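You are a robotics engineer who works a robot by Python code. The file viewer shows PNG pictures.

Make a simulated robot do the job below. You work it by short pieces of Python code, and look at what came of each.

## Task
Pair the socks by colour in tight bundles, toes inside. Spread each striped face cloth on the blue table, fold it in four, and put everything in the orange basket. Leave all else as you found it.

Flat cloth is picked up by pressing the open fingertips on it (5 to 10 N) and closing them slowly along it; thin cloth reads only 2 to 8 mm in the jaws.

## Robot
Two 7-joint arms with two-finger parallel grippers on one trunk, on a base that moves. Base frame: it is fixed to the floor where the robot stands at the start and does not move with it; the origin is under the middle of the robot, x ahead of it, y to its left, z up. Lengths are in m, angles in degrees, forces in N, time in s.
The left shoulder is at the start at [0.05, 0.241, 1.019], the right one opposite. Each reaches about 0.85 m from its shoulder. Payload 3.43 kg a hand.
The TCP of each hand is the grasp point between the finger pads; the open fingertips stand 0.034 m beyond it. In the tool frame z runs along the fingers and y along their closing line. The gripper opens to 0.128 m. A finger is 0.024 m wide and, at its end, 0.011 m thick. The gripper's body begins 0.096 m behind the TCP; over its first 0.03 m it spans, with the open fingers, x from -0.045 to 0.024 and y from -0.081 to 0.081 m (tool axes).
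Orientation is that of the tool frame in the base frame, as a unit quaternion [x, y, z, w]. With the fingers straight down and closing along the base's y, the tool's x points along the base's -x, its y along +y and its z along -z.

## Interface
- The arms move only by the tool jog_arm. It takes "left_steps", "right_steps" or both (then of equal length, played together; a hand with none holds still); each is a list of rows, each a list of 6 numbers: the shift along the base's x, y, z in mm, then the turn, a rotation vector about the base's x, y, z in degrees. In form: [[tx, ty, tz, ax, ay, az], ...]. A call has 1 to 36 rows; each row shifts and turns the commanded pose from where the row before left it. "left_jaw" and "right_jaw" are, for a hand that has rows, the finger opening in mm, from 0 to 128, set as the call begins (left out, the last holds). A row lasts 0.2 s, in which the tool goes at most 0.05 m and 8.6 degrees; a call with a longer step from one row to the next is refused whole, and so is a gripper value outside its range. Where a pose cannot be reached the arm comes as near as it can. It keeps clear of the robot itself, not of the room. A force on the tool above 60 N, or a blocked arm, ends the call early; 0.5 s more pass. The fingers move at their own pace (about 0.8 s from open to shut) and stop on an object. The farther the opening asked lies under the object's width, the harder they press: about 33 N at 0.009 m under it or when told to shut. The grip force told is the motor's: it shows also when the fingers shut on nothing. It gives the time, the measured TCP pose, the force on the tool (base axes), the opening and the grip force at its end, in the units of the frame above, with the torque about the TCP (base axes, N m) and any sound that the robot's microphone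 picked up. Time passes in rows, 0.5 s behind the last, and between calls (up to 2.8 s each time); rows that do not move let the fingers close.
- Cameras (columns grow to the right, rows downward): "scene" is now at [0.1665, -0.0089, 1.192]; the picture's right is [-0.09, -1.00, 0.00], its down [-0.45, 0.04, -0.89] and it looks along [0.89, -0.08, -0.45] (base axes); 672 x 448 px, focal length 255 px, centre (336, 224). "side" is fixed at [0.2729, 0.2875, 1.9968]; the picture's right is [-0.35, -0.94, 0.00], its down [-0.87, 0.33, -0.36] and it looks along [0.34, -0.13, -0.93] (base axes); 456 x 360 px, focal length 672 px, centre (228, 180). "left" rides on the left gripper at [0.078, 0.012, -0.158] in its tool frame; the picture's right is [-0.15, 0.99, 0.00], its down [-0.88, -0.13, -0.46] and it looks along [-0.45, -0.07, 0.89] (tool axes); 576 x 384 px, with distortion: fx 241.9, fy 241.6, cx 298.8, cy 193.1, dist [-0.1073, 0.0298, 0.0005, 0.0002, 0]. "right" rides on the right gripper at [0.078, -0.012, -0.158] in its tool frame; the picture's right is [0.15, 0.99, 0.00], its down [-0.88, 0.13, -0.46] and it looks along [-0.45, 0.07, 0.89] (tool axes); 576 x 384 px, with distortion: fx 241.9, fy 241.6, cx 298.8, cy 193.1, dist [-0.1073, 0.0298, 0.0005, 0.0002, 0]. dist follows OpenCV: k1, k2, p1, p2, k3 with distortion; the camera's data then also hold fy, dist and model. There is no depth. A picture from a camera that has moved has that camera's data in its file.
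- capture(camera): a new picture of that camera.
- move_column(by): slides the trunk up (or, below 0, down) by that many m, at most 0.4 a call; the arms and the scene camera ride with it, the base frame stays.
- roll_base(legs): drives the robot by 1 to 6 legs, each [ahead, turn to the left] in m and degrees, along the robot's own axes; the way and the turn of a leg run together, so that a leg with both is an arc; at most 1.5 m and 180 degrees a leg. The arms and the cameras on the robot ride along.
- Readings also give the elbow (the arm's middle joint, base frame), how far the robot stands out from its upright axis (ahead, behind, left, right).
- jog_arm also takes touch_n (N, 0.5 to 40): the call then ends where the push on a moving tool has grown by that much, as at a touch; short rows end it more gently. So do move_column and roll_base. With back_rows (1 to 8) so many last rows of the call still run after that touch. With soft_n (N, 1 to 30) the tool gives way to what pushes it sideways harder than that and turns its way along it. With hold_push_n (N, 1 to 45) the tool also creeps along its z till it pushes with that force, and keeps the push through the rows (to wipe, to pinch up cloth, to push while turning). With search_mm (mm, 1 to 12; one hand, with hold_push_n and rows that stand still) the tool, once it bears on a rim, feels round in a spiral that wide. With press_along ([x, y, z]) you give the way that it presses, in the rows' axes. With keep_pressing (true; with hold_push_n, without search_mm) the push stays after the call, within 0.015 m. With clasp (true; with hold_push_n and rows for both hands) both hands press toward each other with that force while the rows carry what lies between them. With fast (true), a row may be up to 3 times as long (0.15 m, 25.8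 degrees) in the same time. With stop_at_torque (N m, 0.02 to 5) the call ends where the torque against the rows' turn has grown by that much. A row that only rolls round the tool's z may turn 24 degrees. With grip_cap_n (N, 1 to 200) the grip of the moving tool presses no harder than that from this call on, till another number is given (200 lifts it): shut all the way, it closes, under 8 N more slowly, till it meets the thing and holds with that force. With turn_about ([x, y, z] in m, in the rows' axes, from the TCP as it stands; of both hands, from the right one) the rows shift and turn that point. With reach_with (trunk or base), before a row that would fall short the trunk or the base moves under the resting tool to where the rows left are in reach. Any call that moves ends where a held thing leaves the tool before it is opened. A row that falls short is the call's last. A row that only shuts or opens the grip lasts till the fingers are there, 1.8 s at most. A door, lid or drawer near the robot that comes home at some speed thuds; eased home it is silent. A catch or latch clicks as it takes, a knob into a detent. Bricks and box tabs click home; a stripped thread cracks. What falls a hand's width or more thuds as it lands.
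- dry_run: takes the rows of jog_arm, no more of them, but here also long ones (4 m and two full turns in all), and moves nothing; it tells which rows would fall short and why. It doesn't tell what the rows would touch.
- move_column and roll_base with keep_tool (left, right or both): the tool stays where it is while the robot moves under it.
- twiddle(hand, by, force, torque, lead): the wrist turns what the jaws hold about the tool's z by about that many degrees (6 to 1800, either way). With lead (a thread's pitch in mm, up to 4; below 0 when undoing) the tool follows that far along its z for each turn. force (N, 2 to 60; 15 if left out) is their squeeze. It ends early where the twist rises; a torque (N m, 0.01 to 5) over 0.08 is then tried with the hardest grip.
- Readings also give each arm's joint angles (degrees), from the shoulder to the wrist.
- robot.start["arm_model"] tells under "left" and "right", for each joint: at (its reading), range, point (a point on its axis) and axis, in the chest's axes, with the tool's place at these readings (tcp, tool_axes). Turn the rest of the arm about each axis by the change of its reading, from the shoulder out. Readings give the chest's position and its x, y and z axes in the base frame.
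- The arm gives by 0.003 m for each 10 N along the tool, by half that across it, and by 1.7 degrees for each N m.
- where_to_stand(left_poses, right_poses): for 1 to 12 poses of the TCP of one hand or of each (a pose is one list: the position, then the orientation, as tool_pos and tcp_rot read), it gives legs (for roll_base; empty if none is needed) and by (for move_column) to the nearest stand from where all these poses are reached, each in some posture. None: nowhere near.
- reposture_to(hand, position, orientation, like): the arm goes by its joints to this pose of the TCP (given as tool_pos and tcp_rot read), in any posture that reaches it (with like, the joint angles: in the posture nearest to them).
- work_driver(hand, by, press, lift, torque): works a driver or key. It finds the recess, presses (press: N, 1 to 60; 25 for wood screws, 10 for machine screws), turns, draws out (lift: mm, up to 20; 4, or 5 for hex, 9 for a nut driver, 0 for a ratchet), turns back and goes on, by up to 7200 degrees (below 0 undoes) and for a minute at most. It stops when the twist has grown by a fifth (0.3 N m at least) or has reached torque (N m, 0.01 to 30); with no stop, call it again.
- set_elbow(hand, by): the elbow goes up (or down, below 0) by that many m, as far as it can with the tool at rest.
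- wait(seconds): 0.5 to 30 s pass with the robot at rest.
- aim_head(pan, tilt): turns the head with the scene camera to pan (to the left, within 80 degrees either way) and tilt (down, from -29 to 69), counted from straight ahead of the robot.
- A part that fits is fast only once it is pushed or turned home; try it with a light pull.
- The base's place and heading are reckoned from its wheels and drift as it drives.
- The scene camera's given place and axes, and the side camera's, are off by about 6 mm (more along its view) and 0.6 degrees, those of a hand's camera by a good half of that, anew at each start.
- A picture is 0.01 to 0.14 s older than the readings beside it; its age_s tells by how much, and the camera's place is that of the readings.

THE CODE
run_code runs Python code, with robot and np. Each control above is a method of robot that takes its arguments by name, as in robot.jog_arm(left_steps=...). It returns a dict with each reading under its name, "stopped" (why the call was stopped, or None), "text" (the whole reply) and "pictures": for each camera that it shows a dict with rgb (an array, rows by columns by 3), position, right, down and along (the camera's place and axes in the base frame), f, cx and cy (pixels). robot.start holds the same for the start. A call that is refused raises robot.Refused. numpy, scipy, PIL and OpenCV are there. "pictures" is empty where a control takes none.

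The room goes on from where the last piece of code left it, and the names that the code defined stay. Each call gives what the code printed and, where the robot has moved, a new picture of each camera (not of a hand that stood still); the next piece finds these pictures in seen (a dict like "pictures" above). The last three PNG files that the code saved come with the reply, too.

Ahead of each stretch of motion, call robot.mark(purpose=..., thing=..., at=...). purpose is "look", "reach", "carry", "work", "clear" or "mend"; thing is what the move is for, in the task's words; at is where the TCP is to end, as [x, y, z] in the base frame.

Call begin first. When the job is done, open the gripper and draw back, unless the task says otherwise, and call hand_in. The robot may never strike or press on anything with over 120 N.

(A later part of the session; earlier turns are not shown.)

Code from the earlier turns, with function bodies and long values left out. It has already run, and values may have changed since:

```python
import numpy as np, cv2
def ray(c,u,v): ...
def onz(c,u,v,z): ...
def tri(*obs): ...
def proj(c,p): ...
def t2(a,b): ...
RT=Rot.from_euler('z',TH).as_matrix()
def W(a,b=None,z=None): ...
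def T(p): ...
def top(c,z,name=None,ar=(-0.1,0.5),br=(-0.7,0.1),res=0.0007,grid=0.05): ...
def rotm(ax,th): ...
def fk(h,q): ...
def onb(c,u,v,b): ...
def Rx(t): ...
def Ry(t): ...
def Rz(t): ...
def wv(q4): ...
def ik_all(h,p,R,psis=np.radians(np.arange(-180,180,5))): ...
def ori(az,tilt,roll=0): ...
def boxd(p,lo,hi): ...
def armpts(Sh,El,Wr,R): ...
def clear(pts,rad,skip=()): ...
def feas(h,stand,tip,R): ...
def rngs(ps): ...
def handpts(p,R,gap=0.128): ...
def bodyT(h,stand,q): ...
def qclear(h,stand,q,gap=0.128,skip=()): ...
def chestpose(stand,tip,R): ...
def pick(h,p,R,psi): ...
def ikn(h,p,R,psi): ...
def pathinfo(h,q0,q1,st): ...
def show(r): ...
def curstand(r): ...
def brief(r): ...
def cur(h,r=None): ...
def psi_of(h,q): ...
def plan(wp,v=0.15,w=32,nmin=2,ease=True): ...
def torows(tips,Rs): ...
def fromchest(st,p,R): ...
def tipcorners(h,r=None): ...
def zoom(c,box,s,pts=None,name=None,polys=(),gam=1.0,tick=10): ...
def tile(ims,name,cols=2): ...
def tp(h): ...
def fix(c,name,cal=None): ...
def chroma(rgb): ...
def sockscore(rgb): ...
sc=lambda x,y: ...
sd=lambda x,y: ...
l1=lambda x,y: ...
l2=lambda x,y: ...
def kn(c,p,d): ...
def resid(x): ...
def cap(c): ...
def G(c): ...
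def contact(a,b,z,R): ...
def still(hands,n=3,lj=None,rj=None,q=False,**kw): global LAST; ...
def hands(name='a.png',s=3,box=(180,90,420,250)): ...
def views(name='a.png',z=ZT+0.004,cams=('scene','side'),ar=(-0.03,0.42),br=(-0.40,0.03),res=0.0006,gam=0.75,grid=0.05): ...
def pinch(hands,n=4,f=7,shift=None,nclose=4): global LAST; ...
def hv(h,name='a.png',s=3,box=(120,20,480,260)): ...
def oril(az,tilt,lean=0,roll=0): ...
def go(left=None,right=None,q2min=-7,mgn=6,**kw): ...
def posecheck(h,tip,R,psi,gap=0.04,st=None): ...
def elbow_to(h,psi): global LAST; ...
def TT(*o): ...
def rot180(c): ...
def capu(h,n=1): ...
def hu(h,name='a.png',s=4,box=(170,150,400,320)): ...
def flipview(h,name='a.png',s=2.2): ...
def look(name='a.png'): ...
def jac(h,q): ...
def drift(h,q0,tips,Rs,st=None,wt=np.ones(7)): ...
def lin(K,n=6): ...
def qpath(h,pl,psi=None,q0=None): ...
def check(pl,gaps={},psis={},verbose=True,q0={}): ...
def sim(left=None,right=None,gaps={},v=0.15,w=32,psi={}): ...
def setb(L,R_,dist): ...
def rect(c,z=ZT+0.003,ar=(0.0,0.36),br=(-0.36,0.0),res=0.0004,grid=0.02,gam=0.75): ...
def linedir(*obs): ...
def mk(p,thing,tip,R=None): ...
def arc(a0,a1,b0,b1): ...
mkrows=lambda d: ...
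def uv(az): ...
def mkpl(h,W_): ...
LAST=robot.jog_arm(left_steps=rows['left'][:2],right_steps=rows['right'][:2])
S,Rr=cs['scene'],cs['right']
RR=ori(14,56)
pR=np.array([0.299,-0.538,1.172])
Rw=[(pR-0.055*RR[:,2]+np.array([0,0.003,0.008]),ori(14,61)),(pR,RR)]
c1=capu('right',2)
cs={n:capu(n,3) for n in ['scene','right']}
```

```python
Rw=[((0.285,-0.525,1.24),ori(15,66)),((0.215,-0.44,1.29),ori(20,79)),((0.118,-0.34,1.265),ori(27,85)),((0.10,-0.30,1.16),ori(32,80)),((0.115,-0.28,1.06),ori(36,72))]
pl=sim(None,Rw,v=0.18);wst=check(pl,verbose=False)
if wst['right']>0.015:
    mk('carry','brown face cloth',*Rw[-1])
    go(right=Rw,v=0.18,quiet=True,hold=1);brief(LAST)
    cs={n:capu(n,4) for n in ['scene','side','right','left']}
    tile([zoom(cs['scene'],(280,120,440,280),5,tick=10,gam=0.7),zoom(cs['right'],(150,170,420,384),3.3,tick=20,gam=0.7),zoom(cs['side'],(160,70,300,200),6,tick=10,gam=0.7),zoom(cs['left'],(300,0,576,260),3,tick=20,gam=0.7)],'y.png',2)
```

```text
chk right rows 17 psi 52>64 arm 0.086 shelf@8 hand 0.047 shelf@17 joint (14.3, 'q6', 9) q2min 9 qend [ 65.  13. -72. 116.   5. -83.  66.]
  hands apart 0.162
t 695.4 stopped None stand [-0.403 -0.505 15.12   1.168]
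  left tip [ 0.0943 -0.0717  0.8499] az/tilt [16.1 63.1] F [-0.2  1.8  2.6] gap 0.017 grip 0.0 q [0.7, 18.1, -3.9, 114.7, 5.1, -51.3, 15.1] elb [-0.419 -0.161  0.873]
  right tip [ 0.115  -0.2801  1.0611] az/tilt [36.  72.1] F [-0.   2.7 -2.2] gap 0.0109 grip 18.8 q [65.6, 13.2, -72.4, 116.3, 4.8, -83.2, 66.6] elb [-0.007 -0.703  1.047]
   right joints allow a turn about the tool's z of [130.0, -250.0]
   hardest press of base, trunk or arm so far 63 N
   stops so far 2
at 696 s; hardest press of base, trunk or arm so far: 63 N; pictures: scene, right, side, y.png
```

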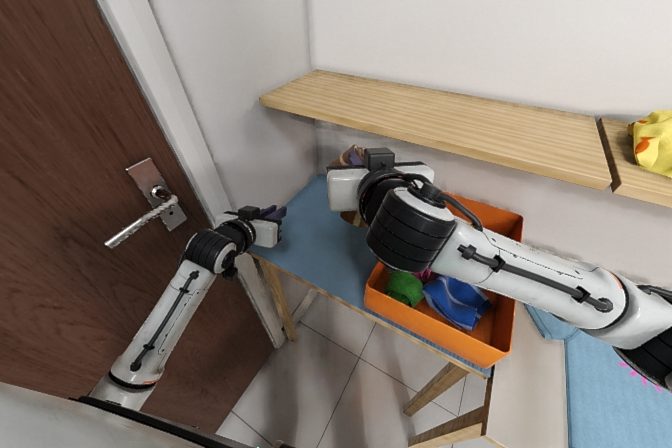

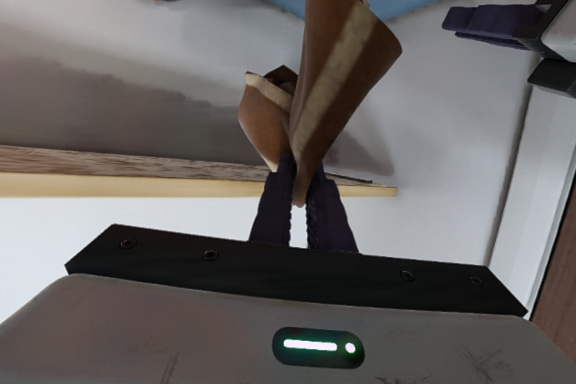

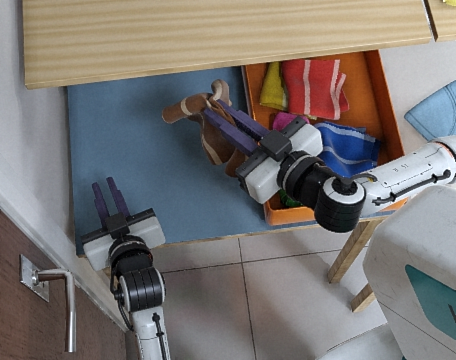

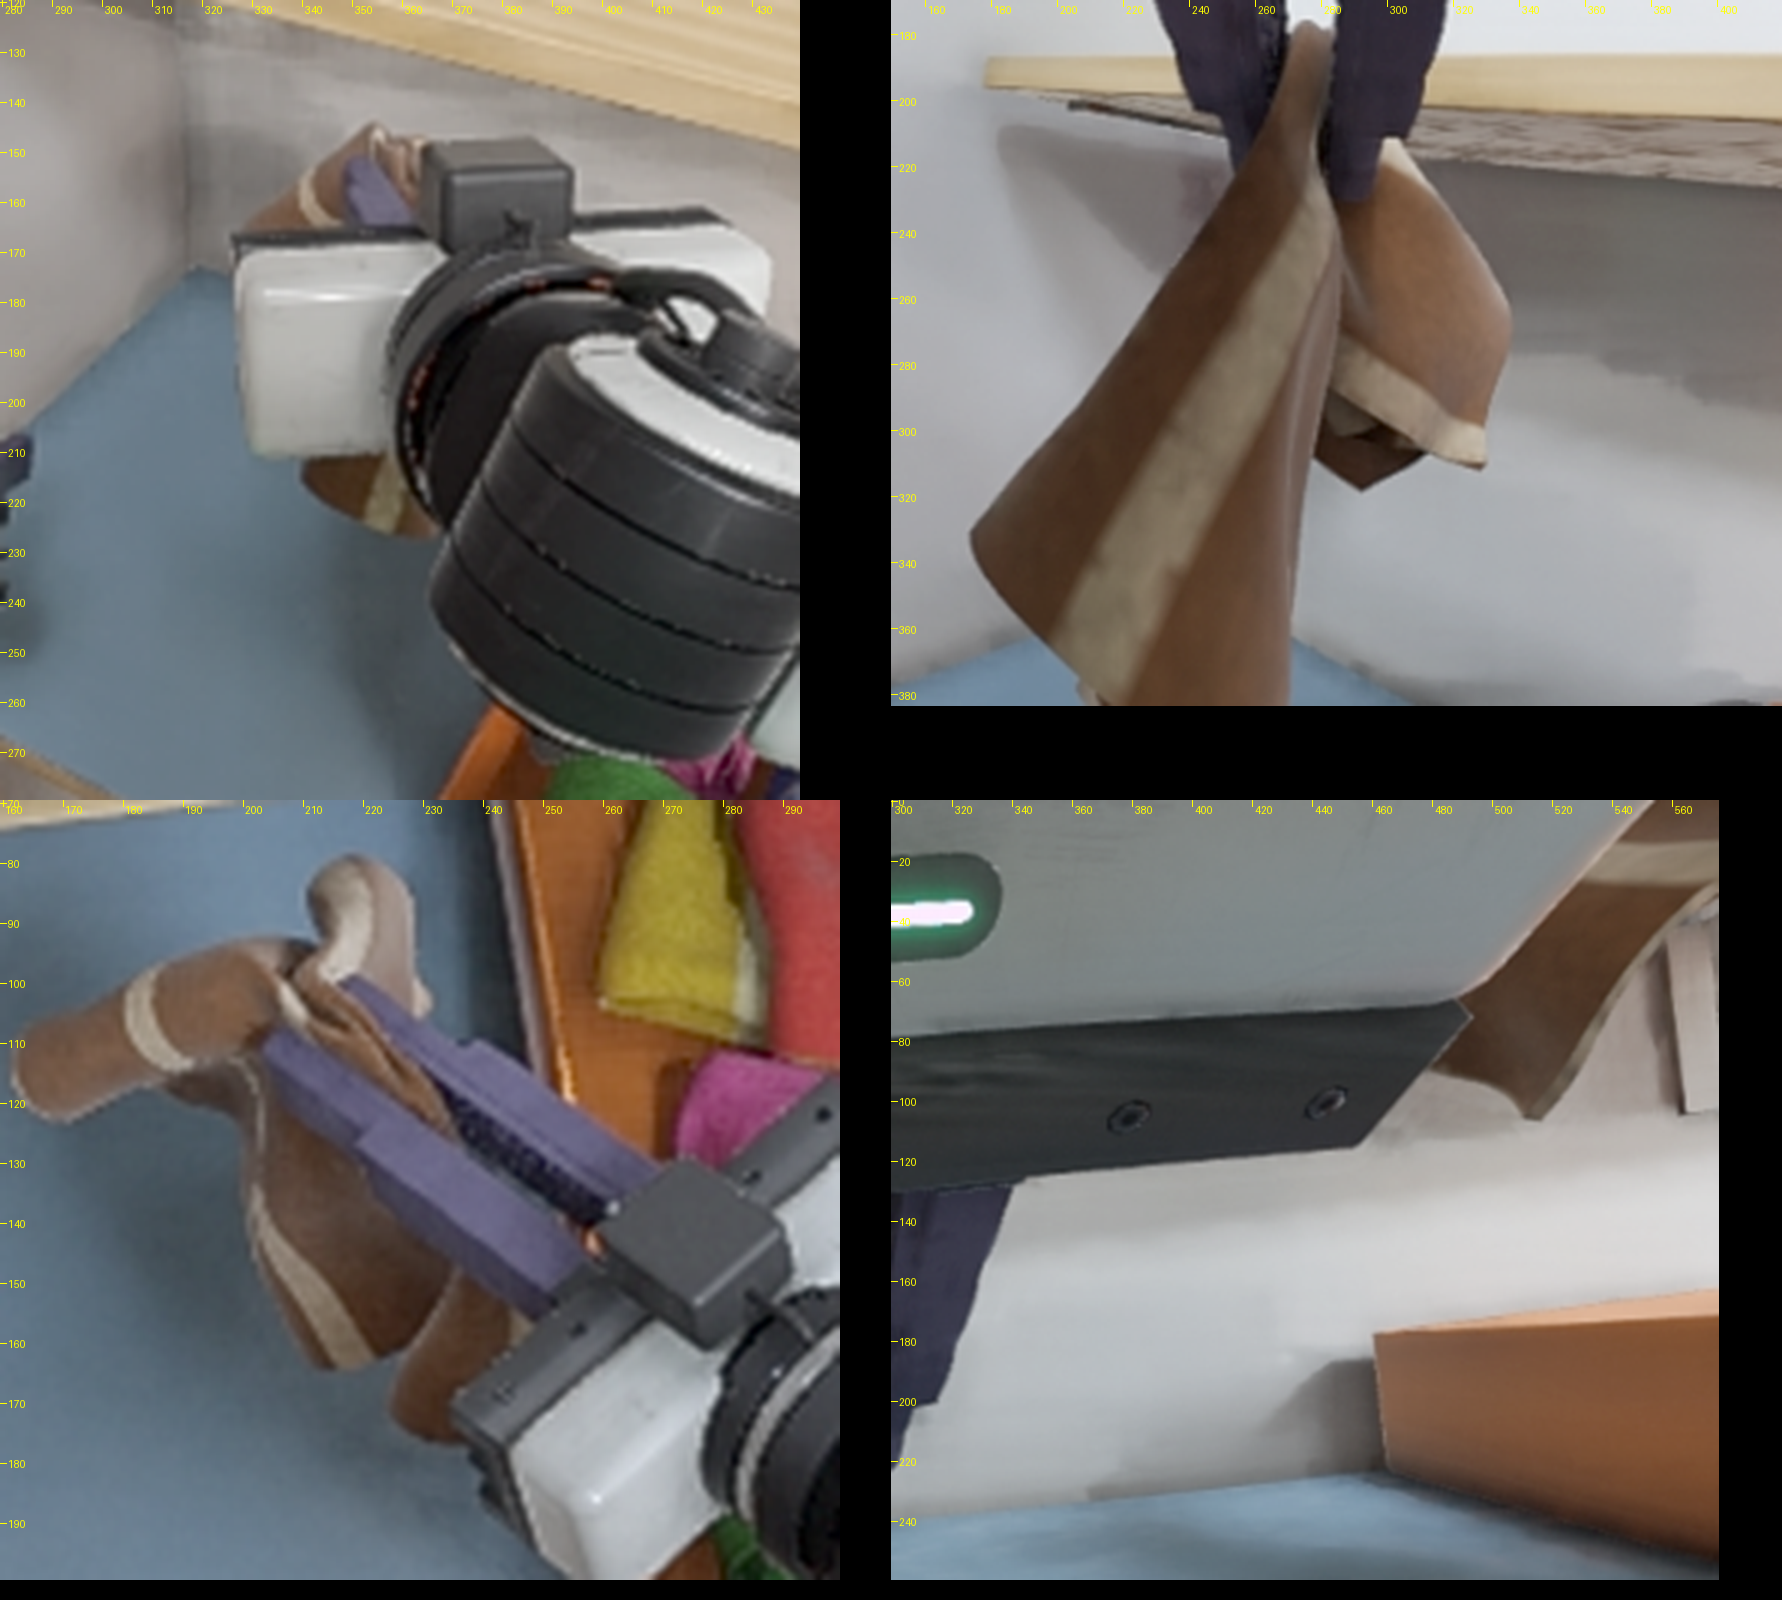

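```python
S,Rr,Sd,Lf=cs['scene'],cs['right'],cs['side'],cs['left']
o=T(Lf['position']);print(o)
pts=[]
for z in (0.88,0.90,0.92,0.94):
    p=T(onz(Lf,515,106,z));pts.append(W(p));print(p.round(3),proj(Sd,[W(p)]).round(0),proj(Rr,[W(p)]).round(0),proj(S,[W(p)]).round(0))
print('far corner',TT((Rr,292,318),(Sd,208,93)))
print('right-far',TT((Rr,330,311),(Sd,231,104)))
print('near lobe',TT((Rr,174,333),(S,340,215)),TT((Rr,174,333),(Sd,224,170)))
tile([zoom(Lf,(450,0,576,130),6,tick=10,gam=0.5),zoom(Rr,(160,250,350,384),5,tick=10,gam=0.5,pts=pts),zoom(Sd,(155,75,255,185),8,tick=10,gam=0.6,pts=pts)],'y.png',2)
```

```text
[-0.1043 -0.1174  0.8691]
[-0.05  -0.157  0.88 ] [[155. 251.]] [[-194.  538.]] [[265. 254.]]
[ 0.05 -0.23  0.9 ] [[191. 188.]] [[141. 413.]] [[319. 230.]]
[ 0.15  -0.303  0.92 ] [[225. 127.]] [[301. 383.]] [[370. 207.]]
[ 0.25  -0.376  0.94 ] [[258.  68.]] [[416. 354.]] [[417. 187.]]
far corner (array([ 0.1907, -0.2718,  0.9601]), [0.011, 0.011])
right-far (array([ 0.1611, -0.3158,  0.9835]), [0.0004, 0.0004])
near lobe (array([ 0.0304, -0.2903,  0.988 ]), [0.002, 0.002]) (array([ 0.0364, -0.2867,  0.9858]), [0.0051, 0.0051])
at 696 s; hardest press of base, trunk or arm so far: 63 N; pictures: y.png
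```

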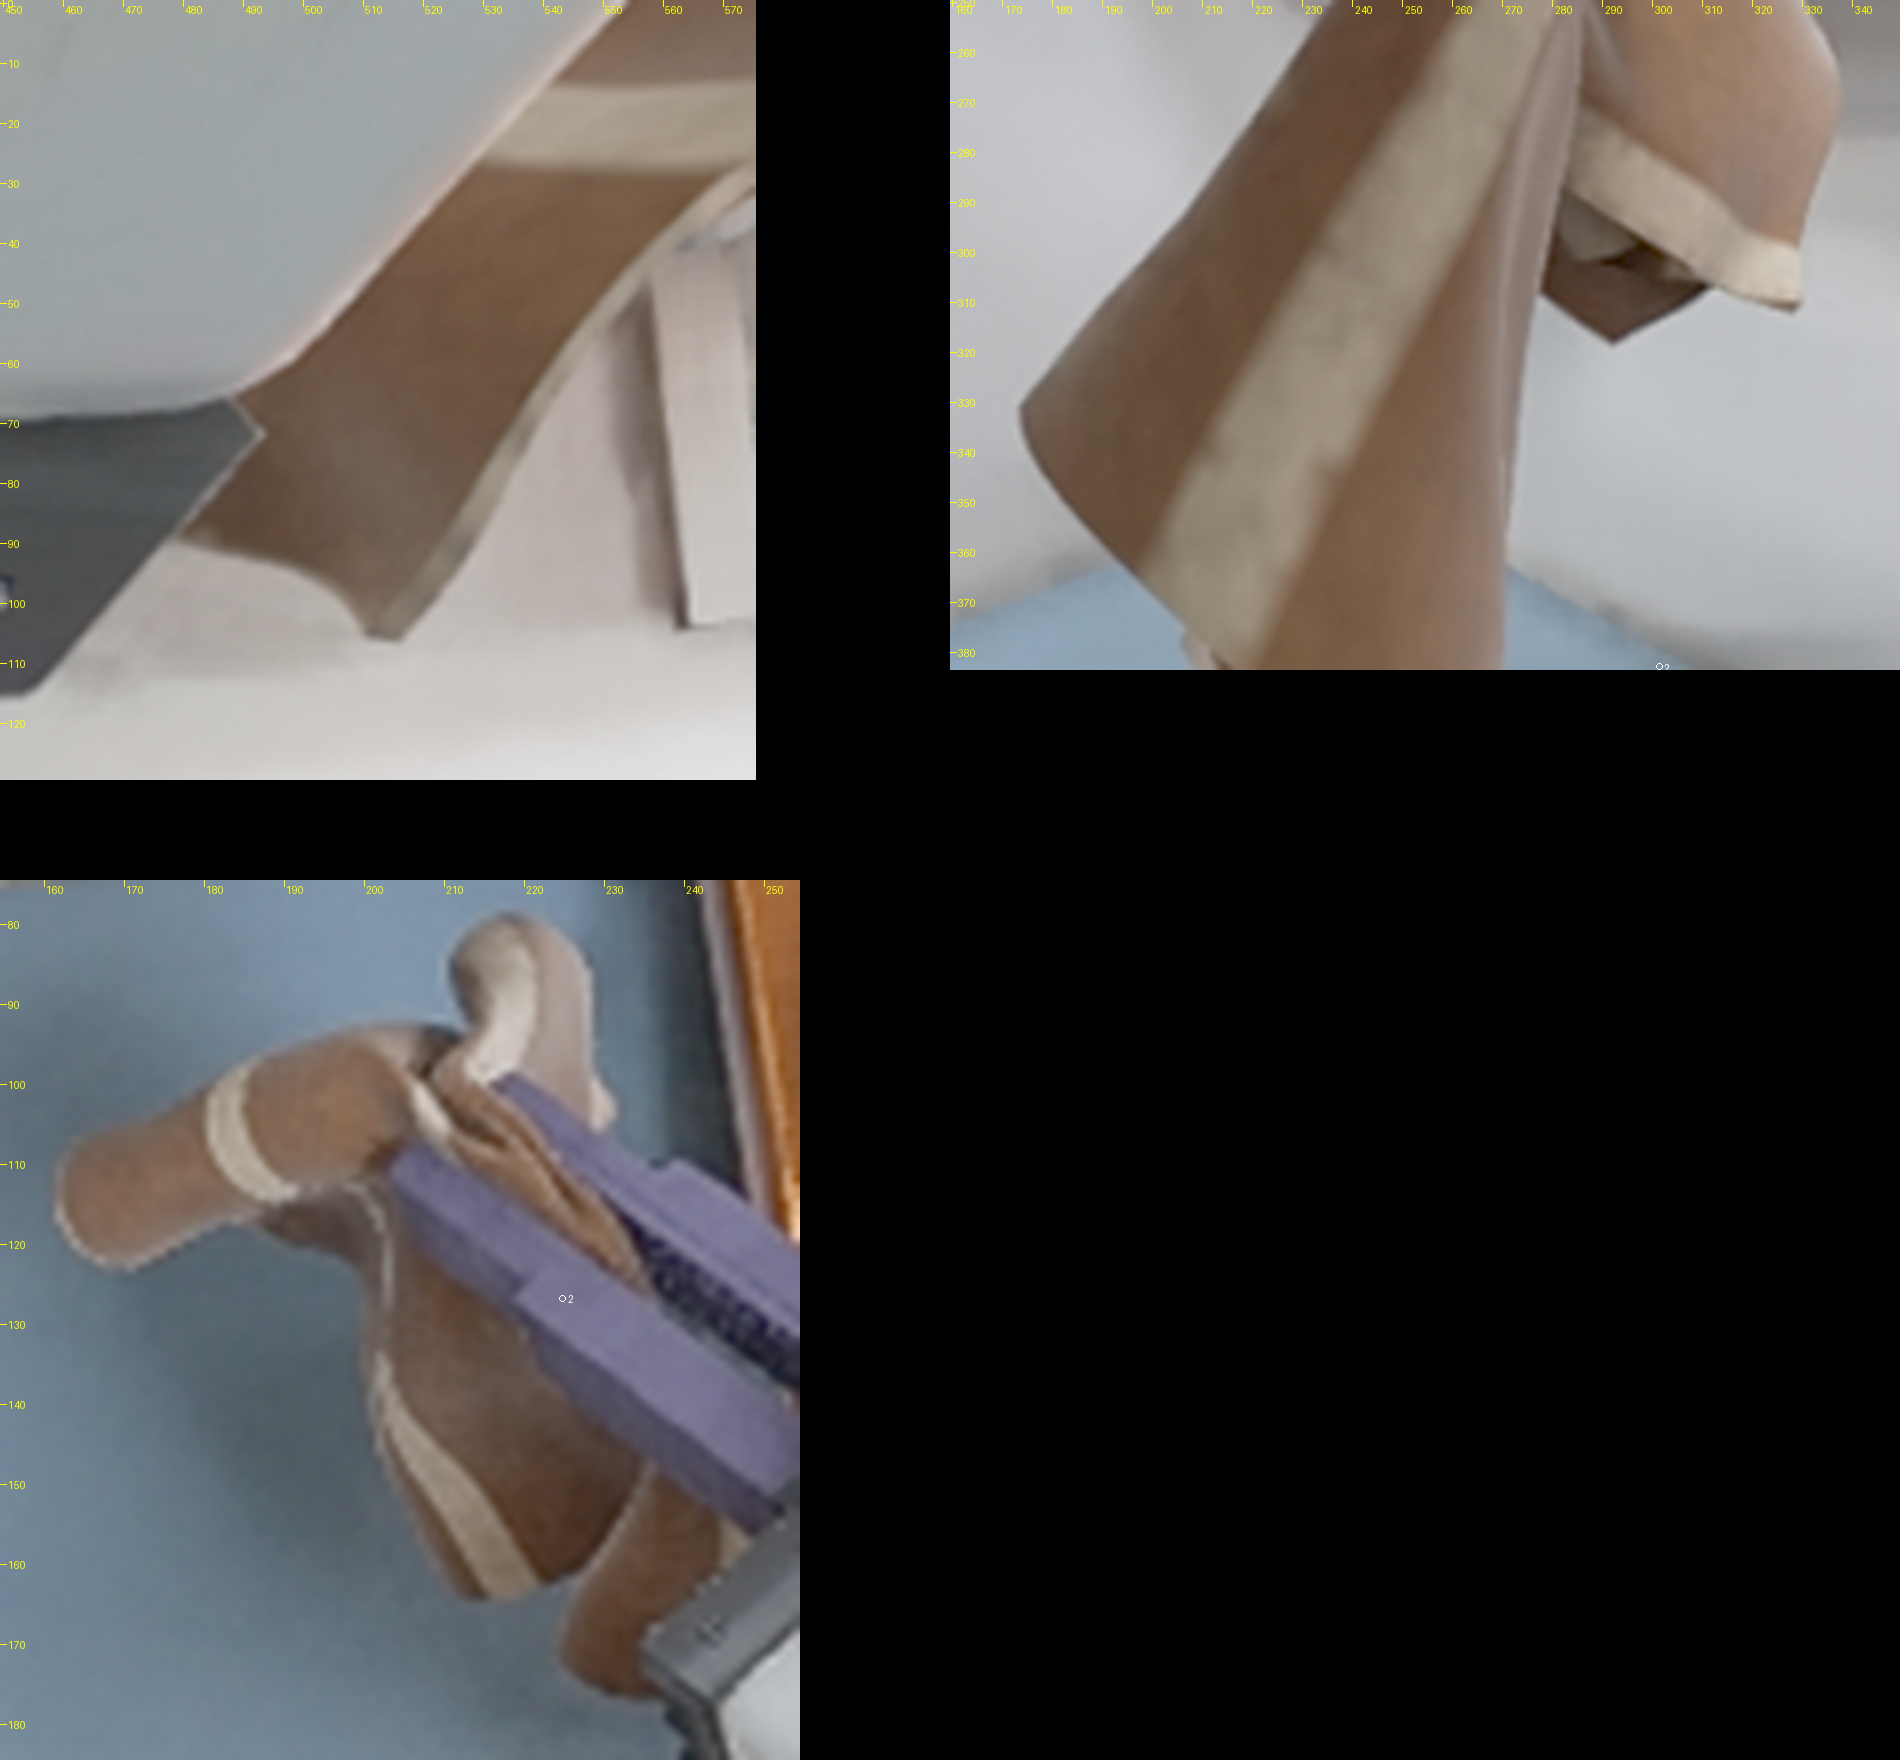

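```python
print(TT((Lf,570,28),(Sd,218,164)))
Rw=[((0.14,-0.26,1.05),ori(31,73)),((0.165,-0.245,1.035),ori(27,74))]
for LT,LR in [((0.075,-0.205,0.885),ori(-8,78)),((0.08,-0.215,0.885),ori(0,76))]:
    Lw=[((0.08,-0.14,0.868),ori(5,70)),(LT,LR)]
    go(left=Lw,right=Rw,lj=34,v=0.14,dry=True)
```

```text
(array([ 0.0706, -0.2803,  0.9463]), [0.0016, 0.0016])
  left q2 min 18.1 margins [ 57.  41. 133.  23. 145.  64. 157.]
  chk left rows 6 psi 22>37 arm 0.035 handle@0 hand 0.023 handle@2 joint (22.6, 'q4', 4) q2min 18 qend [ -9.  30. -14. 121.  19. -24.   8.]
  chk right rows 6 psi 64>63 arm 0.105 shelf@0 hand 0.022 shelf@5 joint (26.7, 'q2', 6) q2min 4 qend [ 65.   4. -76.  98.  -5. -81.  72.]
  hands apart 0.075
  dry: every row is in reach
  left q2 min 15.8 margins [ 56.  39. 134.  20. 154.  64. 157.]
  chk left rows 7 psi 22>17 arm 0.035 handle@0 hand 0.022 handle@2 joint (20.5, 'q4', 7) q2min 16 qend [-10.  16. -13. 124.   4. -34.  10.]
  chk right rows 7 psi 64>63 arm 0.105 shelf@0 hand 0.022 shelf@5 joint (26.7, 'q2', 7) q2min 4 qend [ 65.   4. -76.  98.  -5. -81.  72.]
  hands apart 0.046
  dry: every row is in reach
at 696 s; hardest press of base, trunk or arm so far: 63 N; pictures: scene, side
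```

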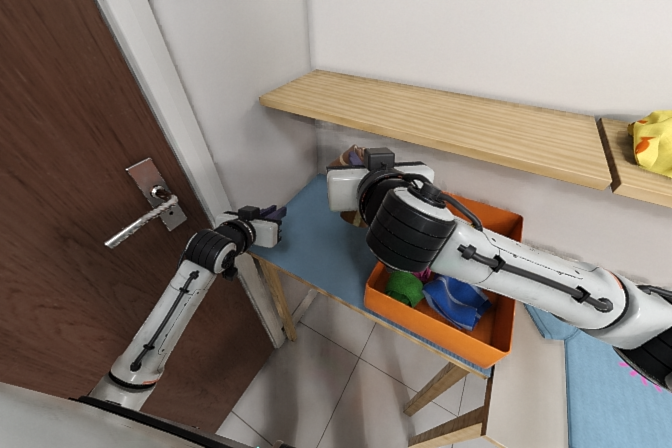

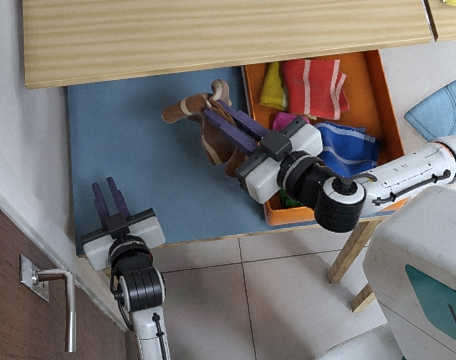

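```python
Rw=[((0.14,-0.262,1.048),ori(35,73)),((0.165,-0.245,1.033),ori(34,75))]
Lw=[((0.085,-0.15,0.865),ori(6,70)),((0.092,-0.232,0.878),ori(-2,78))]
mk('reach','brown face cloth',(0.18,-0.245,0.893),ori(-2,78))
go(left=Lw,right=Rw,lj=34,v=0.14,hold=1)
Lf0=Lf
cs={n:capu(n,4) for n in ['scene','side','right','left']}
tile([zoom(cs['scene'],(290,120,430,260),5.5,tick=10,gam=0.7),zoom(cs['right'],(150,170,420,384),3.3,tick=20,gam=0.6),zoom(cs['side'],(130,60,270,190),6,tick=10,gam=0.7),zoom(cs['left'],(170,100,420,290),3.6,tick=20,gam=0.6)],'y.png',2)
```

```text
chk left rows 7 psi 22>17 arm 0.035 handle@0 hand 0.024 handle@1 joint (23.1, 'q4', 5) q2min 15 qend [ -9.  15. -16. 120.   3. -29.  10.]
  chk right rows 7 psi 64>64 arm 0.105 shelf@0 hand 0.023 shelf@5 joint (27.7, 'q4', 0) q2min 9 qend [ 64.   9. -75. 101.  -3. -72.  70.]
  hands apart 0.059
t 698.1 stopped None stand [-0.403 -0.505 15.12   1.169]
  left tip [ 0.0916 -0.232   0.8777] az/tilt [-2.1 77.7] F [0.5 4.1 3.1] gap 0.034 grip 0.0 q [-8.8, 15.4, -15.7, 119.6, 3.2, -28.9, 9.6] elb [-0.464 -0.192  0.869]
  right tip [ 0.1651 -0.2447  1.0331] az/tilt [34.2 74.9] F [-0.5  1.4 -1.2] gap 0.0109 grip 19.6 q [64.0, 9.3, -75.2, 101.4, -2.6, -72.2, 69.3] elb [-0.014 -0.683  1.038]
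   left joints allow a turn about the tool's z of [300.0, -60.0]
   right joints allow a turn about the tool's z of [130.0, -210.0]
   hardest press of base, trunk or arm so far 63 N
   stops so far 2
  psi [17, 64]
at 700 s; hardest press of base, trunk or arm so far: 63 N; pictures: scene, right, left, side, y.png
```

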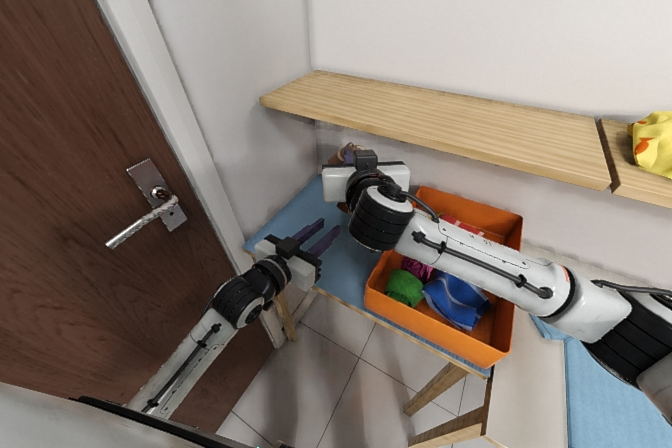

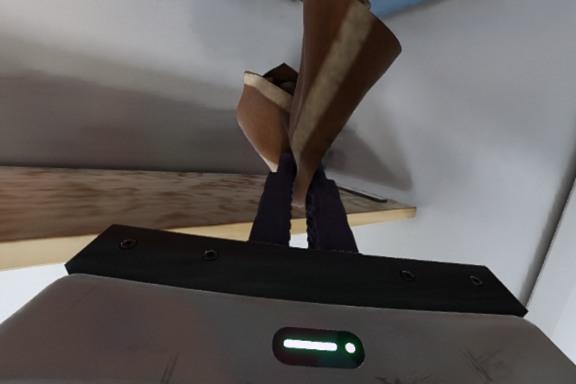

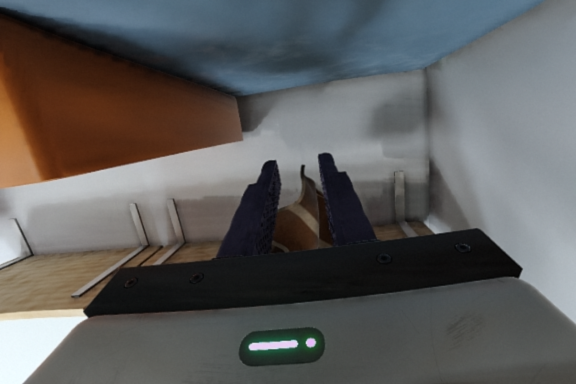

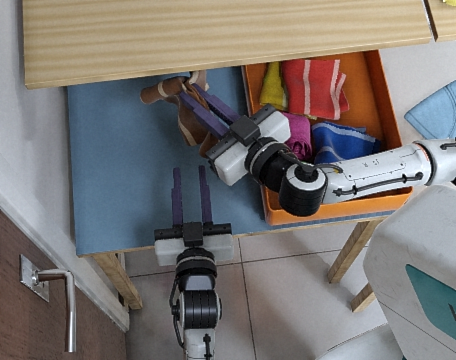

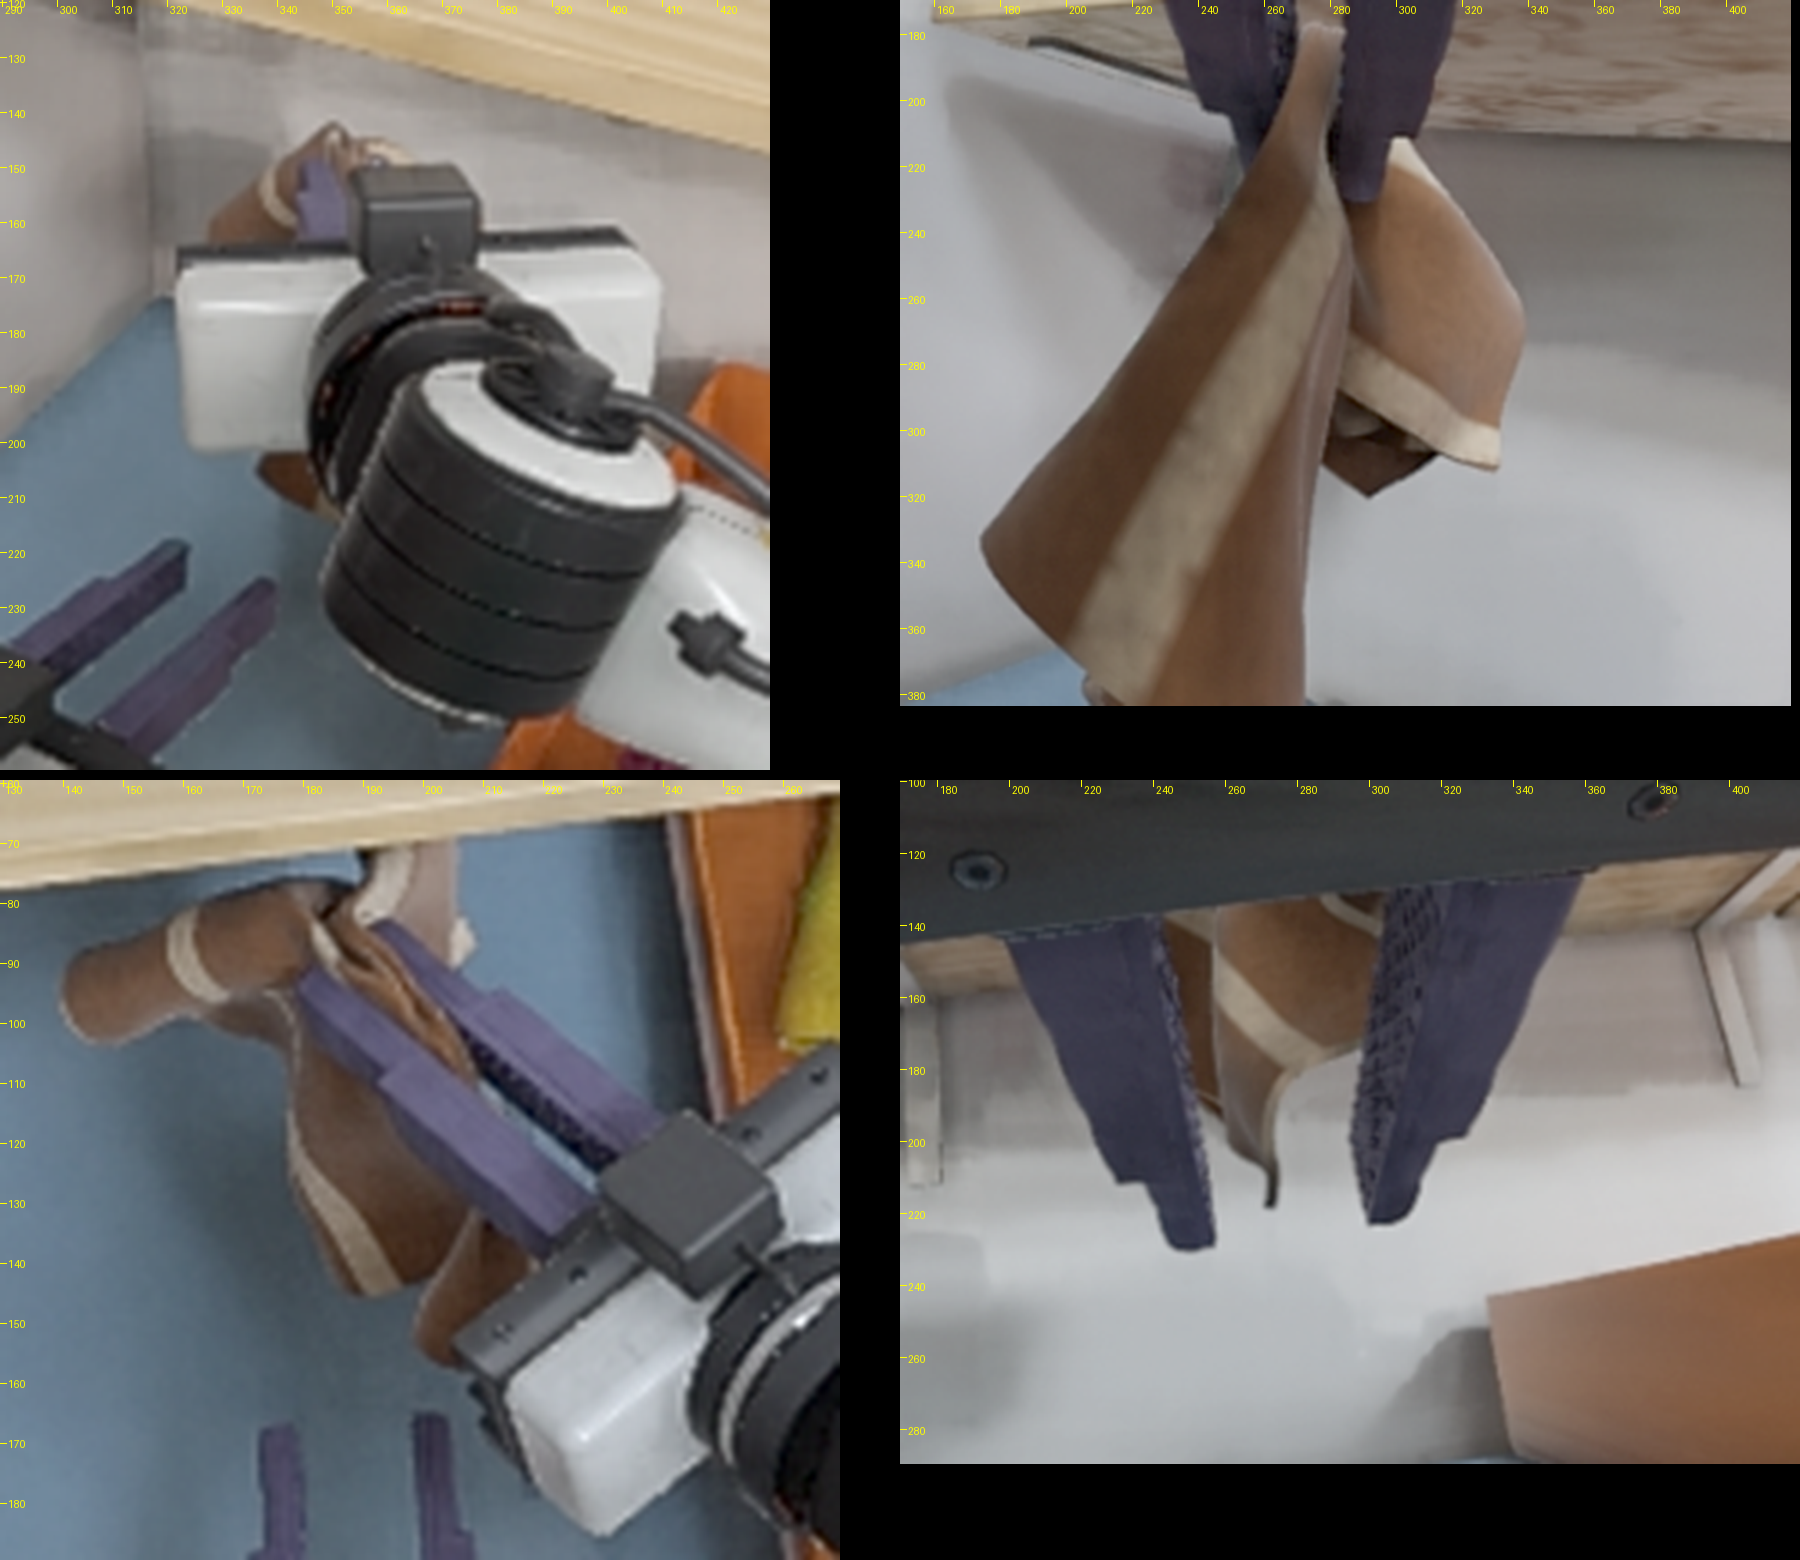

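```python
Lf=cs['left']
def rayT(c,u,v):
    o=T(c['position']);p=T(onz(c,u,v,o[2]+0.01));q=T(onz(c,u,v,o[2]-0.01))
    d=p-o;d/=np.linalg.norm(d)
    if (RT@d)@np.array(c['along'])<0:d=-d
    return o,d
def inter(*rs):
    A=np.zeros((3,3));b=np.zeros(3)
    for o,d in rs:
        M=np.eye(3)-np.outer(d,d);A+=M;b+=M@o
    p=np.linalg.solve(A,b);return p.round(4),[round(float(np.linalg.norm(np.cross(p-o,d))),4) for o,d in rs]
t0=np.array([0.115,-0.2801,1.0611]);t1=cur('right')[0];Q=Rz(np.radians(-1.8))
def mv(r): return t1+Q@(r[0]-t0),Q@r[1]
print('A',inter(mv(rayT(Lf0,513,106)),rayT(Lf,272,218)))
print('stripe end',inter(mv(rayT(Lf0,570,28)),rayT(Lf,282,177),rayT(cs['side'],193,145)))
print('e2',inter(mv(rayT(Lf0,480,89)),rayT(Lf,260,199)))
```

```text
A (array([ 0.1549, -0.233 ,  0.8836]), [0.0004, 0.0004])
stripe end (array([ 0.1224, -0.2443,  0.9192]), [0.0009, 0.0019, 0.0013])
e2 (array([ 0.1733, -0.2232,  0.9086]), [0.0027, 0.0027])
at 700 s; hardest press of base, trunk or arm so far: 63 N; pictures: none, as the robot has not moved
```

```python
RL=ori(6,78);pL=np.array([0.155,-0.233,0.884])+np.array([0,0,0.011])+0.014*RL[:,2];print(pL)
mk('reach','brown face cloth',pL,RL)
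go(left=[(pL,RL)],v=0.09,quiet=True)
c1=capu('left',2)
still(['left'],5,lj=0)
cs={n:capu(n,3) for n in ['scene','left']}
tile([zoom(c1,(200,120,360,270),5,tick=20,gam=0.6),zoom(cs['left'],(200,120,360,270),5,tick=20,gam=0.6)],'y.png',2)
```

```text
[ 0.1686 -0.2316  0.8921]
t 703.7 stopped None stand [-0.403 -0.505 15.12   1.169]
  left tip [ 0.1691 -0.2316  0.8923] az/tilt [ 6.1 78.3] F [0.3 2.8 3.4] gap 0.0031 grip 27.8 q [2.7, -1.4, -14.6, 107.6, -10.4, -32.7, 9.2] elb [-0.382 -0.263  0.86 ]
  right tip [ 0.1648 -0.2448  1.0334] az/tilt [34.2 74.9] F [-1.   1.1 -1.4] gap 0.0109 grip 19.3 q [64.1, 9.3, -75.2, 101.5, -2.6, -72.2, 69.3] elb [-0.014 -0.683  1.038]
   left joints allow a turn about the tool's z of [310.0, 0.0]
   hardest press of base, trunk or arm so far 63 N
   stops so far 2
at 704 s; hardest press of base, trunk or arm so far: 63 N; pictures: scene, left, side, y.png
```

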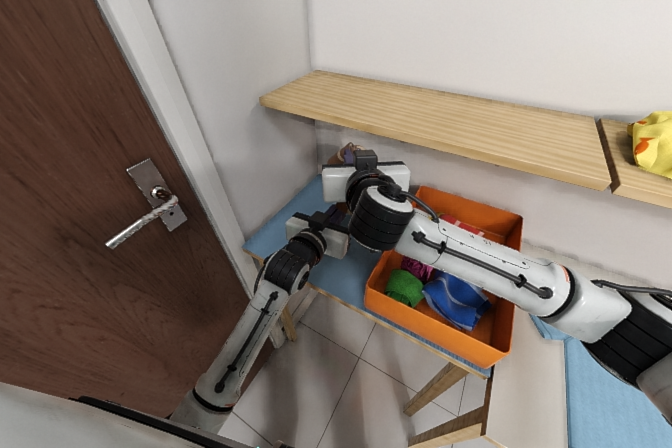

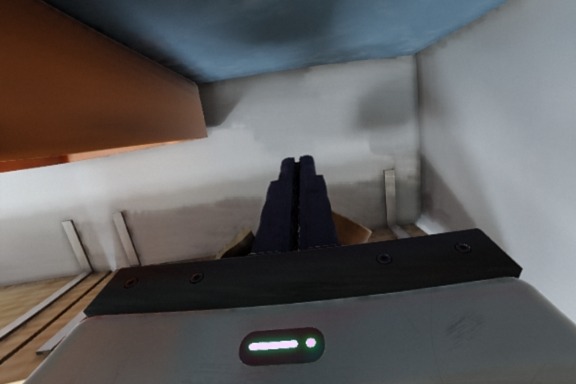

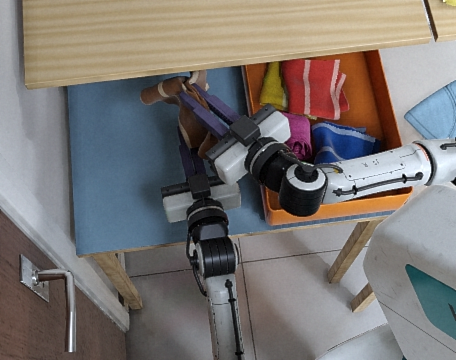

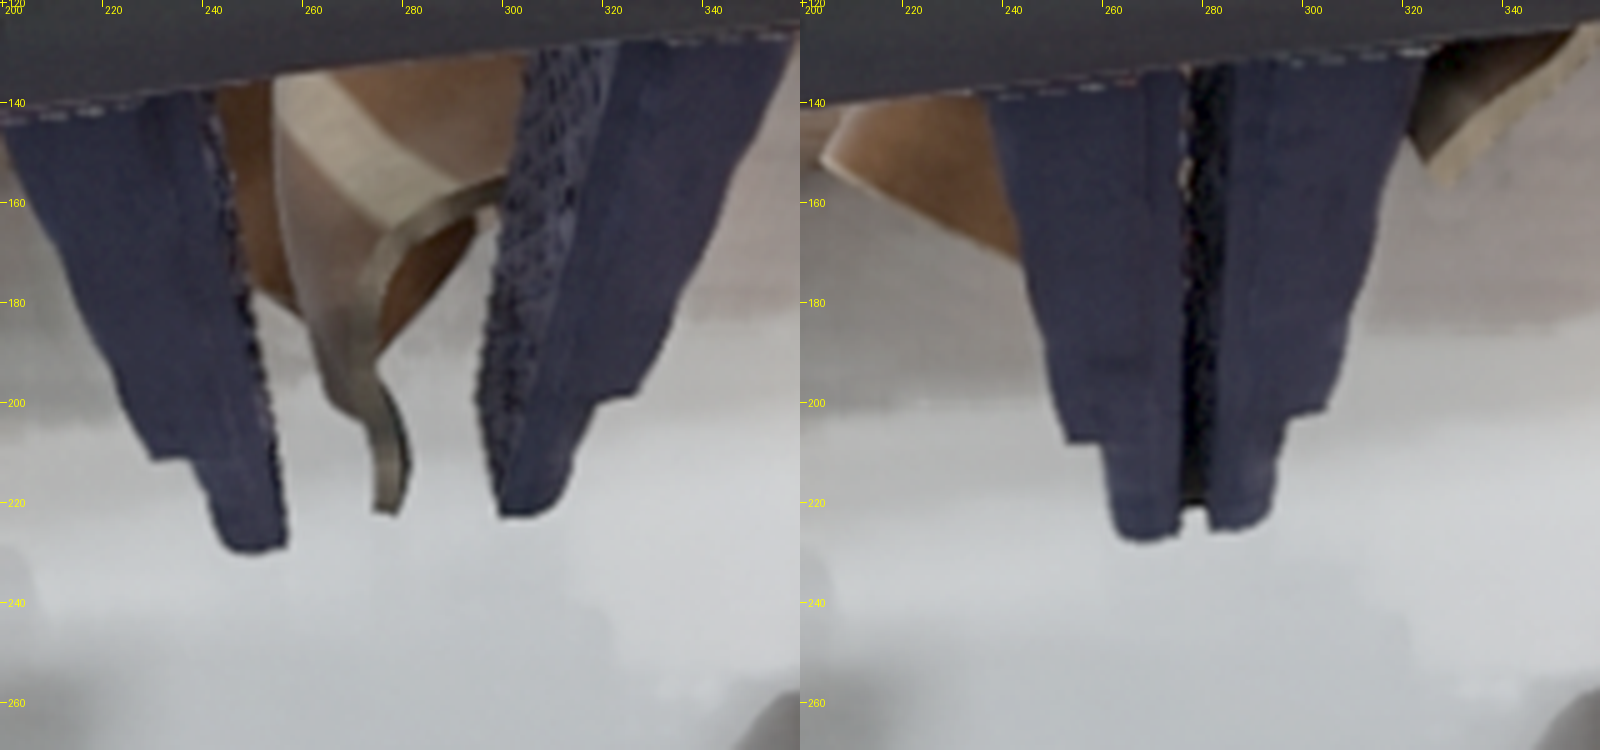

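```python
Lw=[((0.185,-0.165,0.905),ori(6,76,22)),((0.205,-0.128,0.935),ori(7,72,44)),((0.215,-0.122,0.962),ori(8,68,60))]
Rw=[((0.18,-0.255,1.018),ori(34,74)),((0.20,-0.266,0.995),ori(33,71)),((0.215,-0.272,0.97),ori(32,68))]
print([round(float(np.linalg.norm(np.array(l[0])-r[0])),3) for l,r in zip(Lw,Rw)])
Lw2=[((0.203,-0.122,0.925),ori(8,64,60)),((0.138,-0.122,0.85),ori(9,56,60)),((0.06,-0.122,0.79),ori(10,48,60))]
Rw2=[((0.203,-0.272,0.93),ori(30,64)),((0.138,-0.272,0.853),ori(24,52)),((0.06,-0.272,0.79),ori(18,42))]
go(left=Lw,right=Rw,v=0.12,w=38,dry=True);print();sim(Lw+Lw2,Rw+Rw2,v=0.12,w=38);
```

```text
[0.145, 0.151, 0.15]
  left q2 min -1.4 margins [ 69.  22. 114.  36. 152.  61. 148.]
  chk left rows 9 psi -1>45 arm -0.039 handle@9 hand 0.049 shelf@9 joint (21.6, 'q2', 0) q2min -1 qend [ 35.  33. -33. 103.  12. -54. -24.]
  chk right rows 9 psi 64>65 arm 0.071 shelf@9 hand 0.018 shelf@9 joint (32.4, 'q2', 0) q2min 9 qend [ 63.  13. -75.  94.   3. -65.  68.]
  hands apart 0.029
  dry: every row is in reach

  chk left rows 20 psi -1>56 arm -0.039 handle@9 hand 0.040 handle@14 joint (21.6, 'q2', 0) q2min -1 qend [ 11.  45. -32. 116.  14. -59. -17.]
  chk right rows 20 psi 64>52 arm 0.070 bF@19 hand 0.018 shelf@8 joint (19.2, 'q2', 20) q2min -4 qend [ 48.  -4. -81.  87.   6. -90.  79.]
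  hands apart 0.016
at 704 s; hardest press of base, trunk or arm so far: 63 N; pictures: scene, side
```

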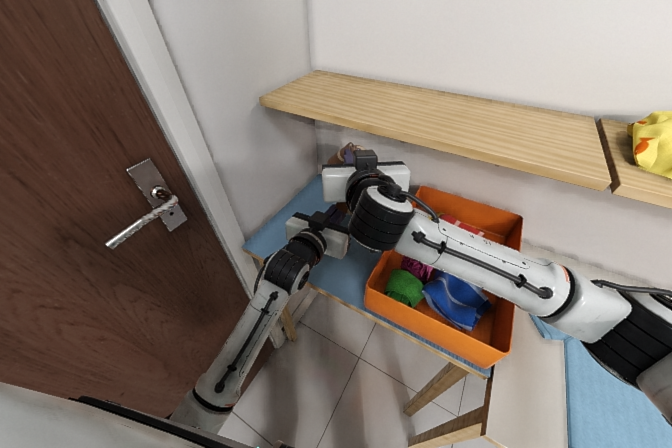

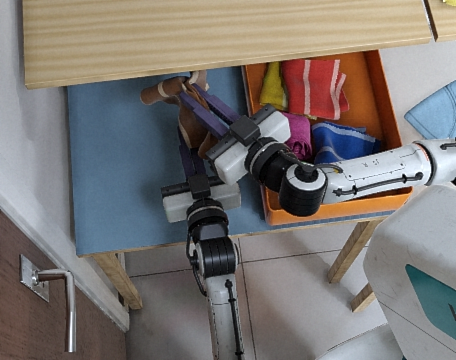

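```python
for azL,rl,bL in [(8,0,-0.122),(18,0,-0.122),(18,30,-0.122),(20,45,-0.135),(24,55,-0.135),(16,35,-0.14)]:
    print(azL,rl,bL)
    Lw=[((0.185,bL-0.045,0.905),ori(6+(azL-6)*.4,76,rl*.35)),((0.205,bL-0.006,0.935),ori(6+(azL-6)*.8,72,rl*.7)),((0.215,bL,0.96),ori(azL,68,rl))]
    Rw=[((0.18,-0.258,1.016),ori(35,75)),((0.20,bL-0.142,0.99),ori(36,72)),((0.212,bL-0.15,0.965),ori(36,69))]
    Lw2=[((0.203,bL,0.925),ori(azL,64,rl)),((0.138,bL,0.85),ori(azL-3,56,rl)),((0.06,bL,0.79),ori(azL-6,48,rl))]
    Rw2=[((0.203,bL-0.15,0.93),ori(34,64)),((0.138,bL-0.15,0.853),ori(27,52)),((0.06,bL-0.15,0.79),ori(20,42))]
    sim(Lw+Lw2,Rw+Rw2,v=0.12,w=38)
```

```text
8 0 -0.122
  chk left rows 18 psi -1>29 arm 0.026 handle@18 hand 0.053 handle@18 joint (21.6, 'q2', 0) q2min -1 qend [  1.  24.  -6. 114.  23. -62.   3.]
  chk right rows 18 psi 64>54 arm 0.070 bF@18 hand 0.018 shelf@7 joint (20.5, 'q2', 18) q2min -3 qend [ 49.  -3. -82.  88.   7. -88.  78.]
  hands apart 0.016
18 0 -0.122
  chk left rows 18 psi -1>10 arm 0.060 handle@18 hand 0.049 shelf@7 joint (21.6, 'q2', 0) q2min -1 qend [ -0.   9.  -2. 116.   7. -67.   3.]
  chk right rows 18 psi 64>54 arm 0.070 bF@18 hand 0.018 shelf@7 joint (20.5, 'q2', 18) q2min -3 qend [ 49.  -3. -82.  88.   7. -88.  78.]
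  hands apart -0.001
18 30 -0.122
  chk left rows 18 psi -1>28 arm 0.058 handle@18 hand 0.057 handle@17 joint (21.6, 'q2', 0) q2min -1 qend [  1.  23. -12. 116.   9. -65. -11.]
  chk right rows 18 psi 64>54 arm 0.070 bF@18 hand 0.018 shelf@7 joint (20.5, 'q2', 18) q2min -3 qend [ 49.  -3. -82.  88.   7. -88.  78.]
  hands apart -0.003
20 45 -0.135
  chk left rows 18 psi -1>29 arm 0.061 handle@8 hand 0.054 shelf@8 joint (21.6, 'q2', 0) q2min -1 qend [  3.  24. -17. 117.   5. -66. -19.]
  chk right rows 18 psi 64>54 arm 0.067 bF@18 hand 0.018 shelf@7 joint (22.9, 'q2', 18) q2min -0 qend [ 49.  -0. -82.  91.   7. -89.  78.]
  hands apart -0.007
24 55 -0.135
  chk left rows 19 psi -1>27 arm 0.069 handle@8 hand 0.047 shelf@8 joint (21.6, 'q2', 0) q2min -1 qend [  3.  22. -19. 117.  -0. -69. -24.]
  chk right rows 19 psi 64>54 arm 0.067 bF@19 hand 0.018 shelf@7 joint (22.9, 'q2', 19) q2min -0 qend [ 49.  -0. -82.  91.   7. -89.  78.]
  hands apart -0.009
16 35 -0.14
  chk left rows 17 psi -1>30 arm 0.057 handle@7 hand 0.059 shelf@7 joint (21.6, 'q2', 0) q2min -1 qend [  2.  25. -16. 117.   9. -65. -14.]
  chk right rows 17 psi 64>54 arm 0.066 bF@17 hand 0.017 shelf@6 joint (23.8, 'q2', 17) q2min 1 qend [ 49.   1. -82.  92.   7. -89.  78.]
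  hands apart 0.001
at 704 s; hardest press of base, trunk or arm so far: 63 N; pictures: none, as the robot has not moved
```

```python
for azL,rl,bL,azR,azR2 in [(12,25,-0.135,38,28),(12,15,-0.13,38,28),(10,20,-0.14,38,26),(13,30,-0.14,40,30)]:
    print(azL,rl,bL,azR,azR2)
    Lw=[((0.185,bL-0.04,0.905),ori(6+(azL-6)*.4,76,rl*.35)),((0.205,bL-0.006,0.935),ori(6+(azL-6)*.8,72,rl*.7)),((0.215,bL,0.96),ori(azL,68,rl))]
    Rw=[((0.178,-0.26,1.012),ori(35,75)),((0.20,bL-0.144,0.985),ori(azR,72)),((0.212,bL-0.152,0.962),ori(azR,69))]
    Lw2=[((0.203,bL,0.925),ori(azL,64,rl)),((0.138,bL,0.85),ori(azL,56,rl)),((0.06,bL,0.79),ori(azL,48,rl))]
    Rw2=[((0.203,bL-0.152,0.93),ori(azR-2,64)),((0.138,bL-0.152,0.853),ori(azR2+4,52)),((0.06,bL-0.152,0.79),ori(azR2,42))]
    sim(Lw+Lw2,Rw+Rw2,v=0.12,w=38)
```

```text
12 25 -0.135 38 28
  chk left rows 17 psi -1>28 arm 0.043 handle@7 hand 0.064 shelf@7 joint (21.6, 'q2', 0) q2min -1 qend [  2.  23. -15. 117.   7. -66.  -3.]
  chk right rows 17 psi 64>58 arm 0.062 bF@15 hand 0.017 shelf@6 joint (28.0, 'q2', 17) q2min 5 qend [ 51.   5. -83.  95.  11. -83.  74.]
  hands apart 0.006
12 15 -0.13 38 28
  chk left rows 17 psi -1>23 arm 0.054 handle@7 hand 0.058 handle@17 joint (21.6, 'q2', 0) q2min -1 qend [  1.  19. -11. 116.   8. -66.   1.]
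  chk right rows 17 psi 64>58 arm 0.062 bF@15 hand 0.017 shelf@6 joint (27.1, 'q2', 17) q2min 4 qend [ 51.   4. -83.  94.  11. -83.  74.]
  hands apart 0.004
10 20 -0.14 38 26
  chk left rows 17 psi -1>27 arm 0.044 handle@7 hand 0.064 handle@17 joint (21.6, 'q2', 0) q2min -1 qend [  1.  23. -14. 117.   9. -65.  -1.]
  chk right rows 17 psi 64>57 arm 0.062 bF@15 hand 0.017 shelf@6 joint (27.7, 'q2', 17) q2min 5 qend [ 50.   5. -83.  96.  10. -85.  75.]
  hands apart 0.007
13 30 -0.14 40 30
  chk left rows 17 psi -1>27 arm 0.046 handle@7 hand 0.061 shelf@7 joint (21.6, 'q2', 0) q2min -1 qend [  2.  23. -16. 117.   5. -66.  -6.]
  chk right rows 17 psi 64>60 arm 0.060 bF@16 hand 0.014 shelf@6 joint (30.1, 'q2', 17) q2min 7 qend [ 52.   7. -84.  97.  12. -81.  73.]
  hands apart 0.009
at 704 s; hardest press of base, trunk or arm so far: 63 N; pictures: none, as the robot has not moved
```

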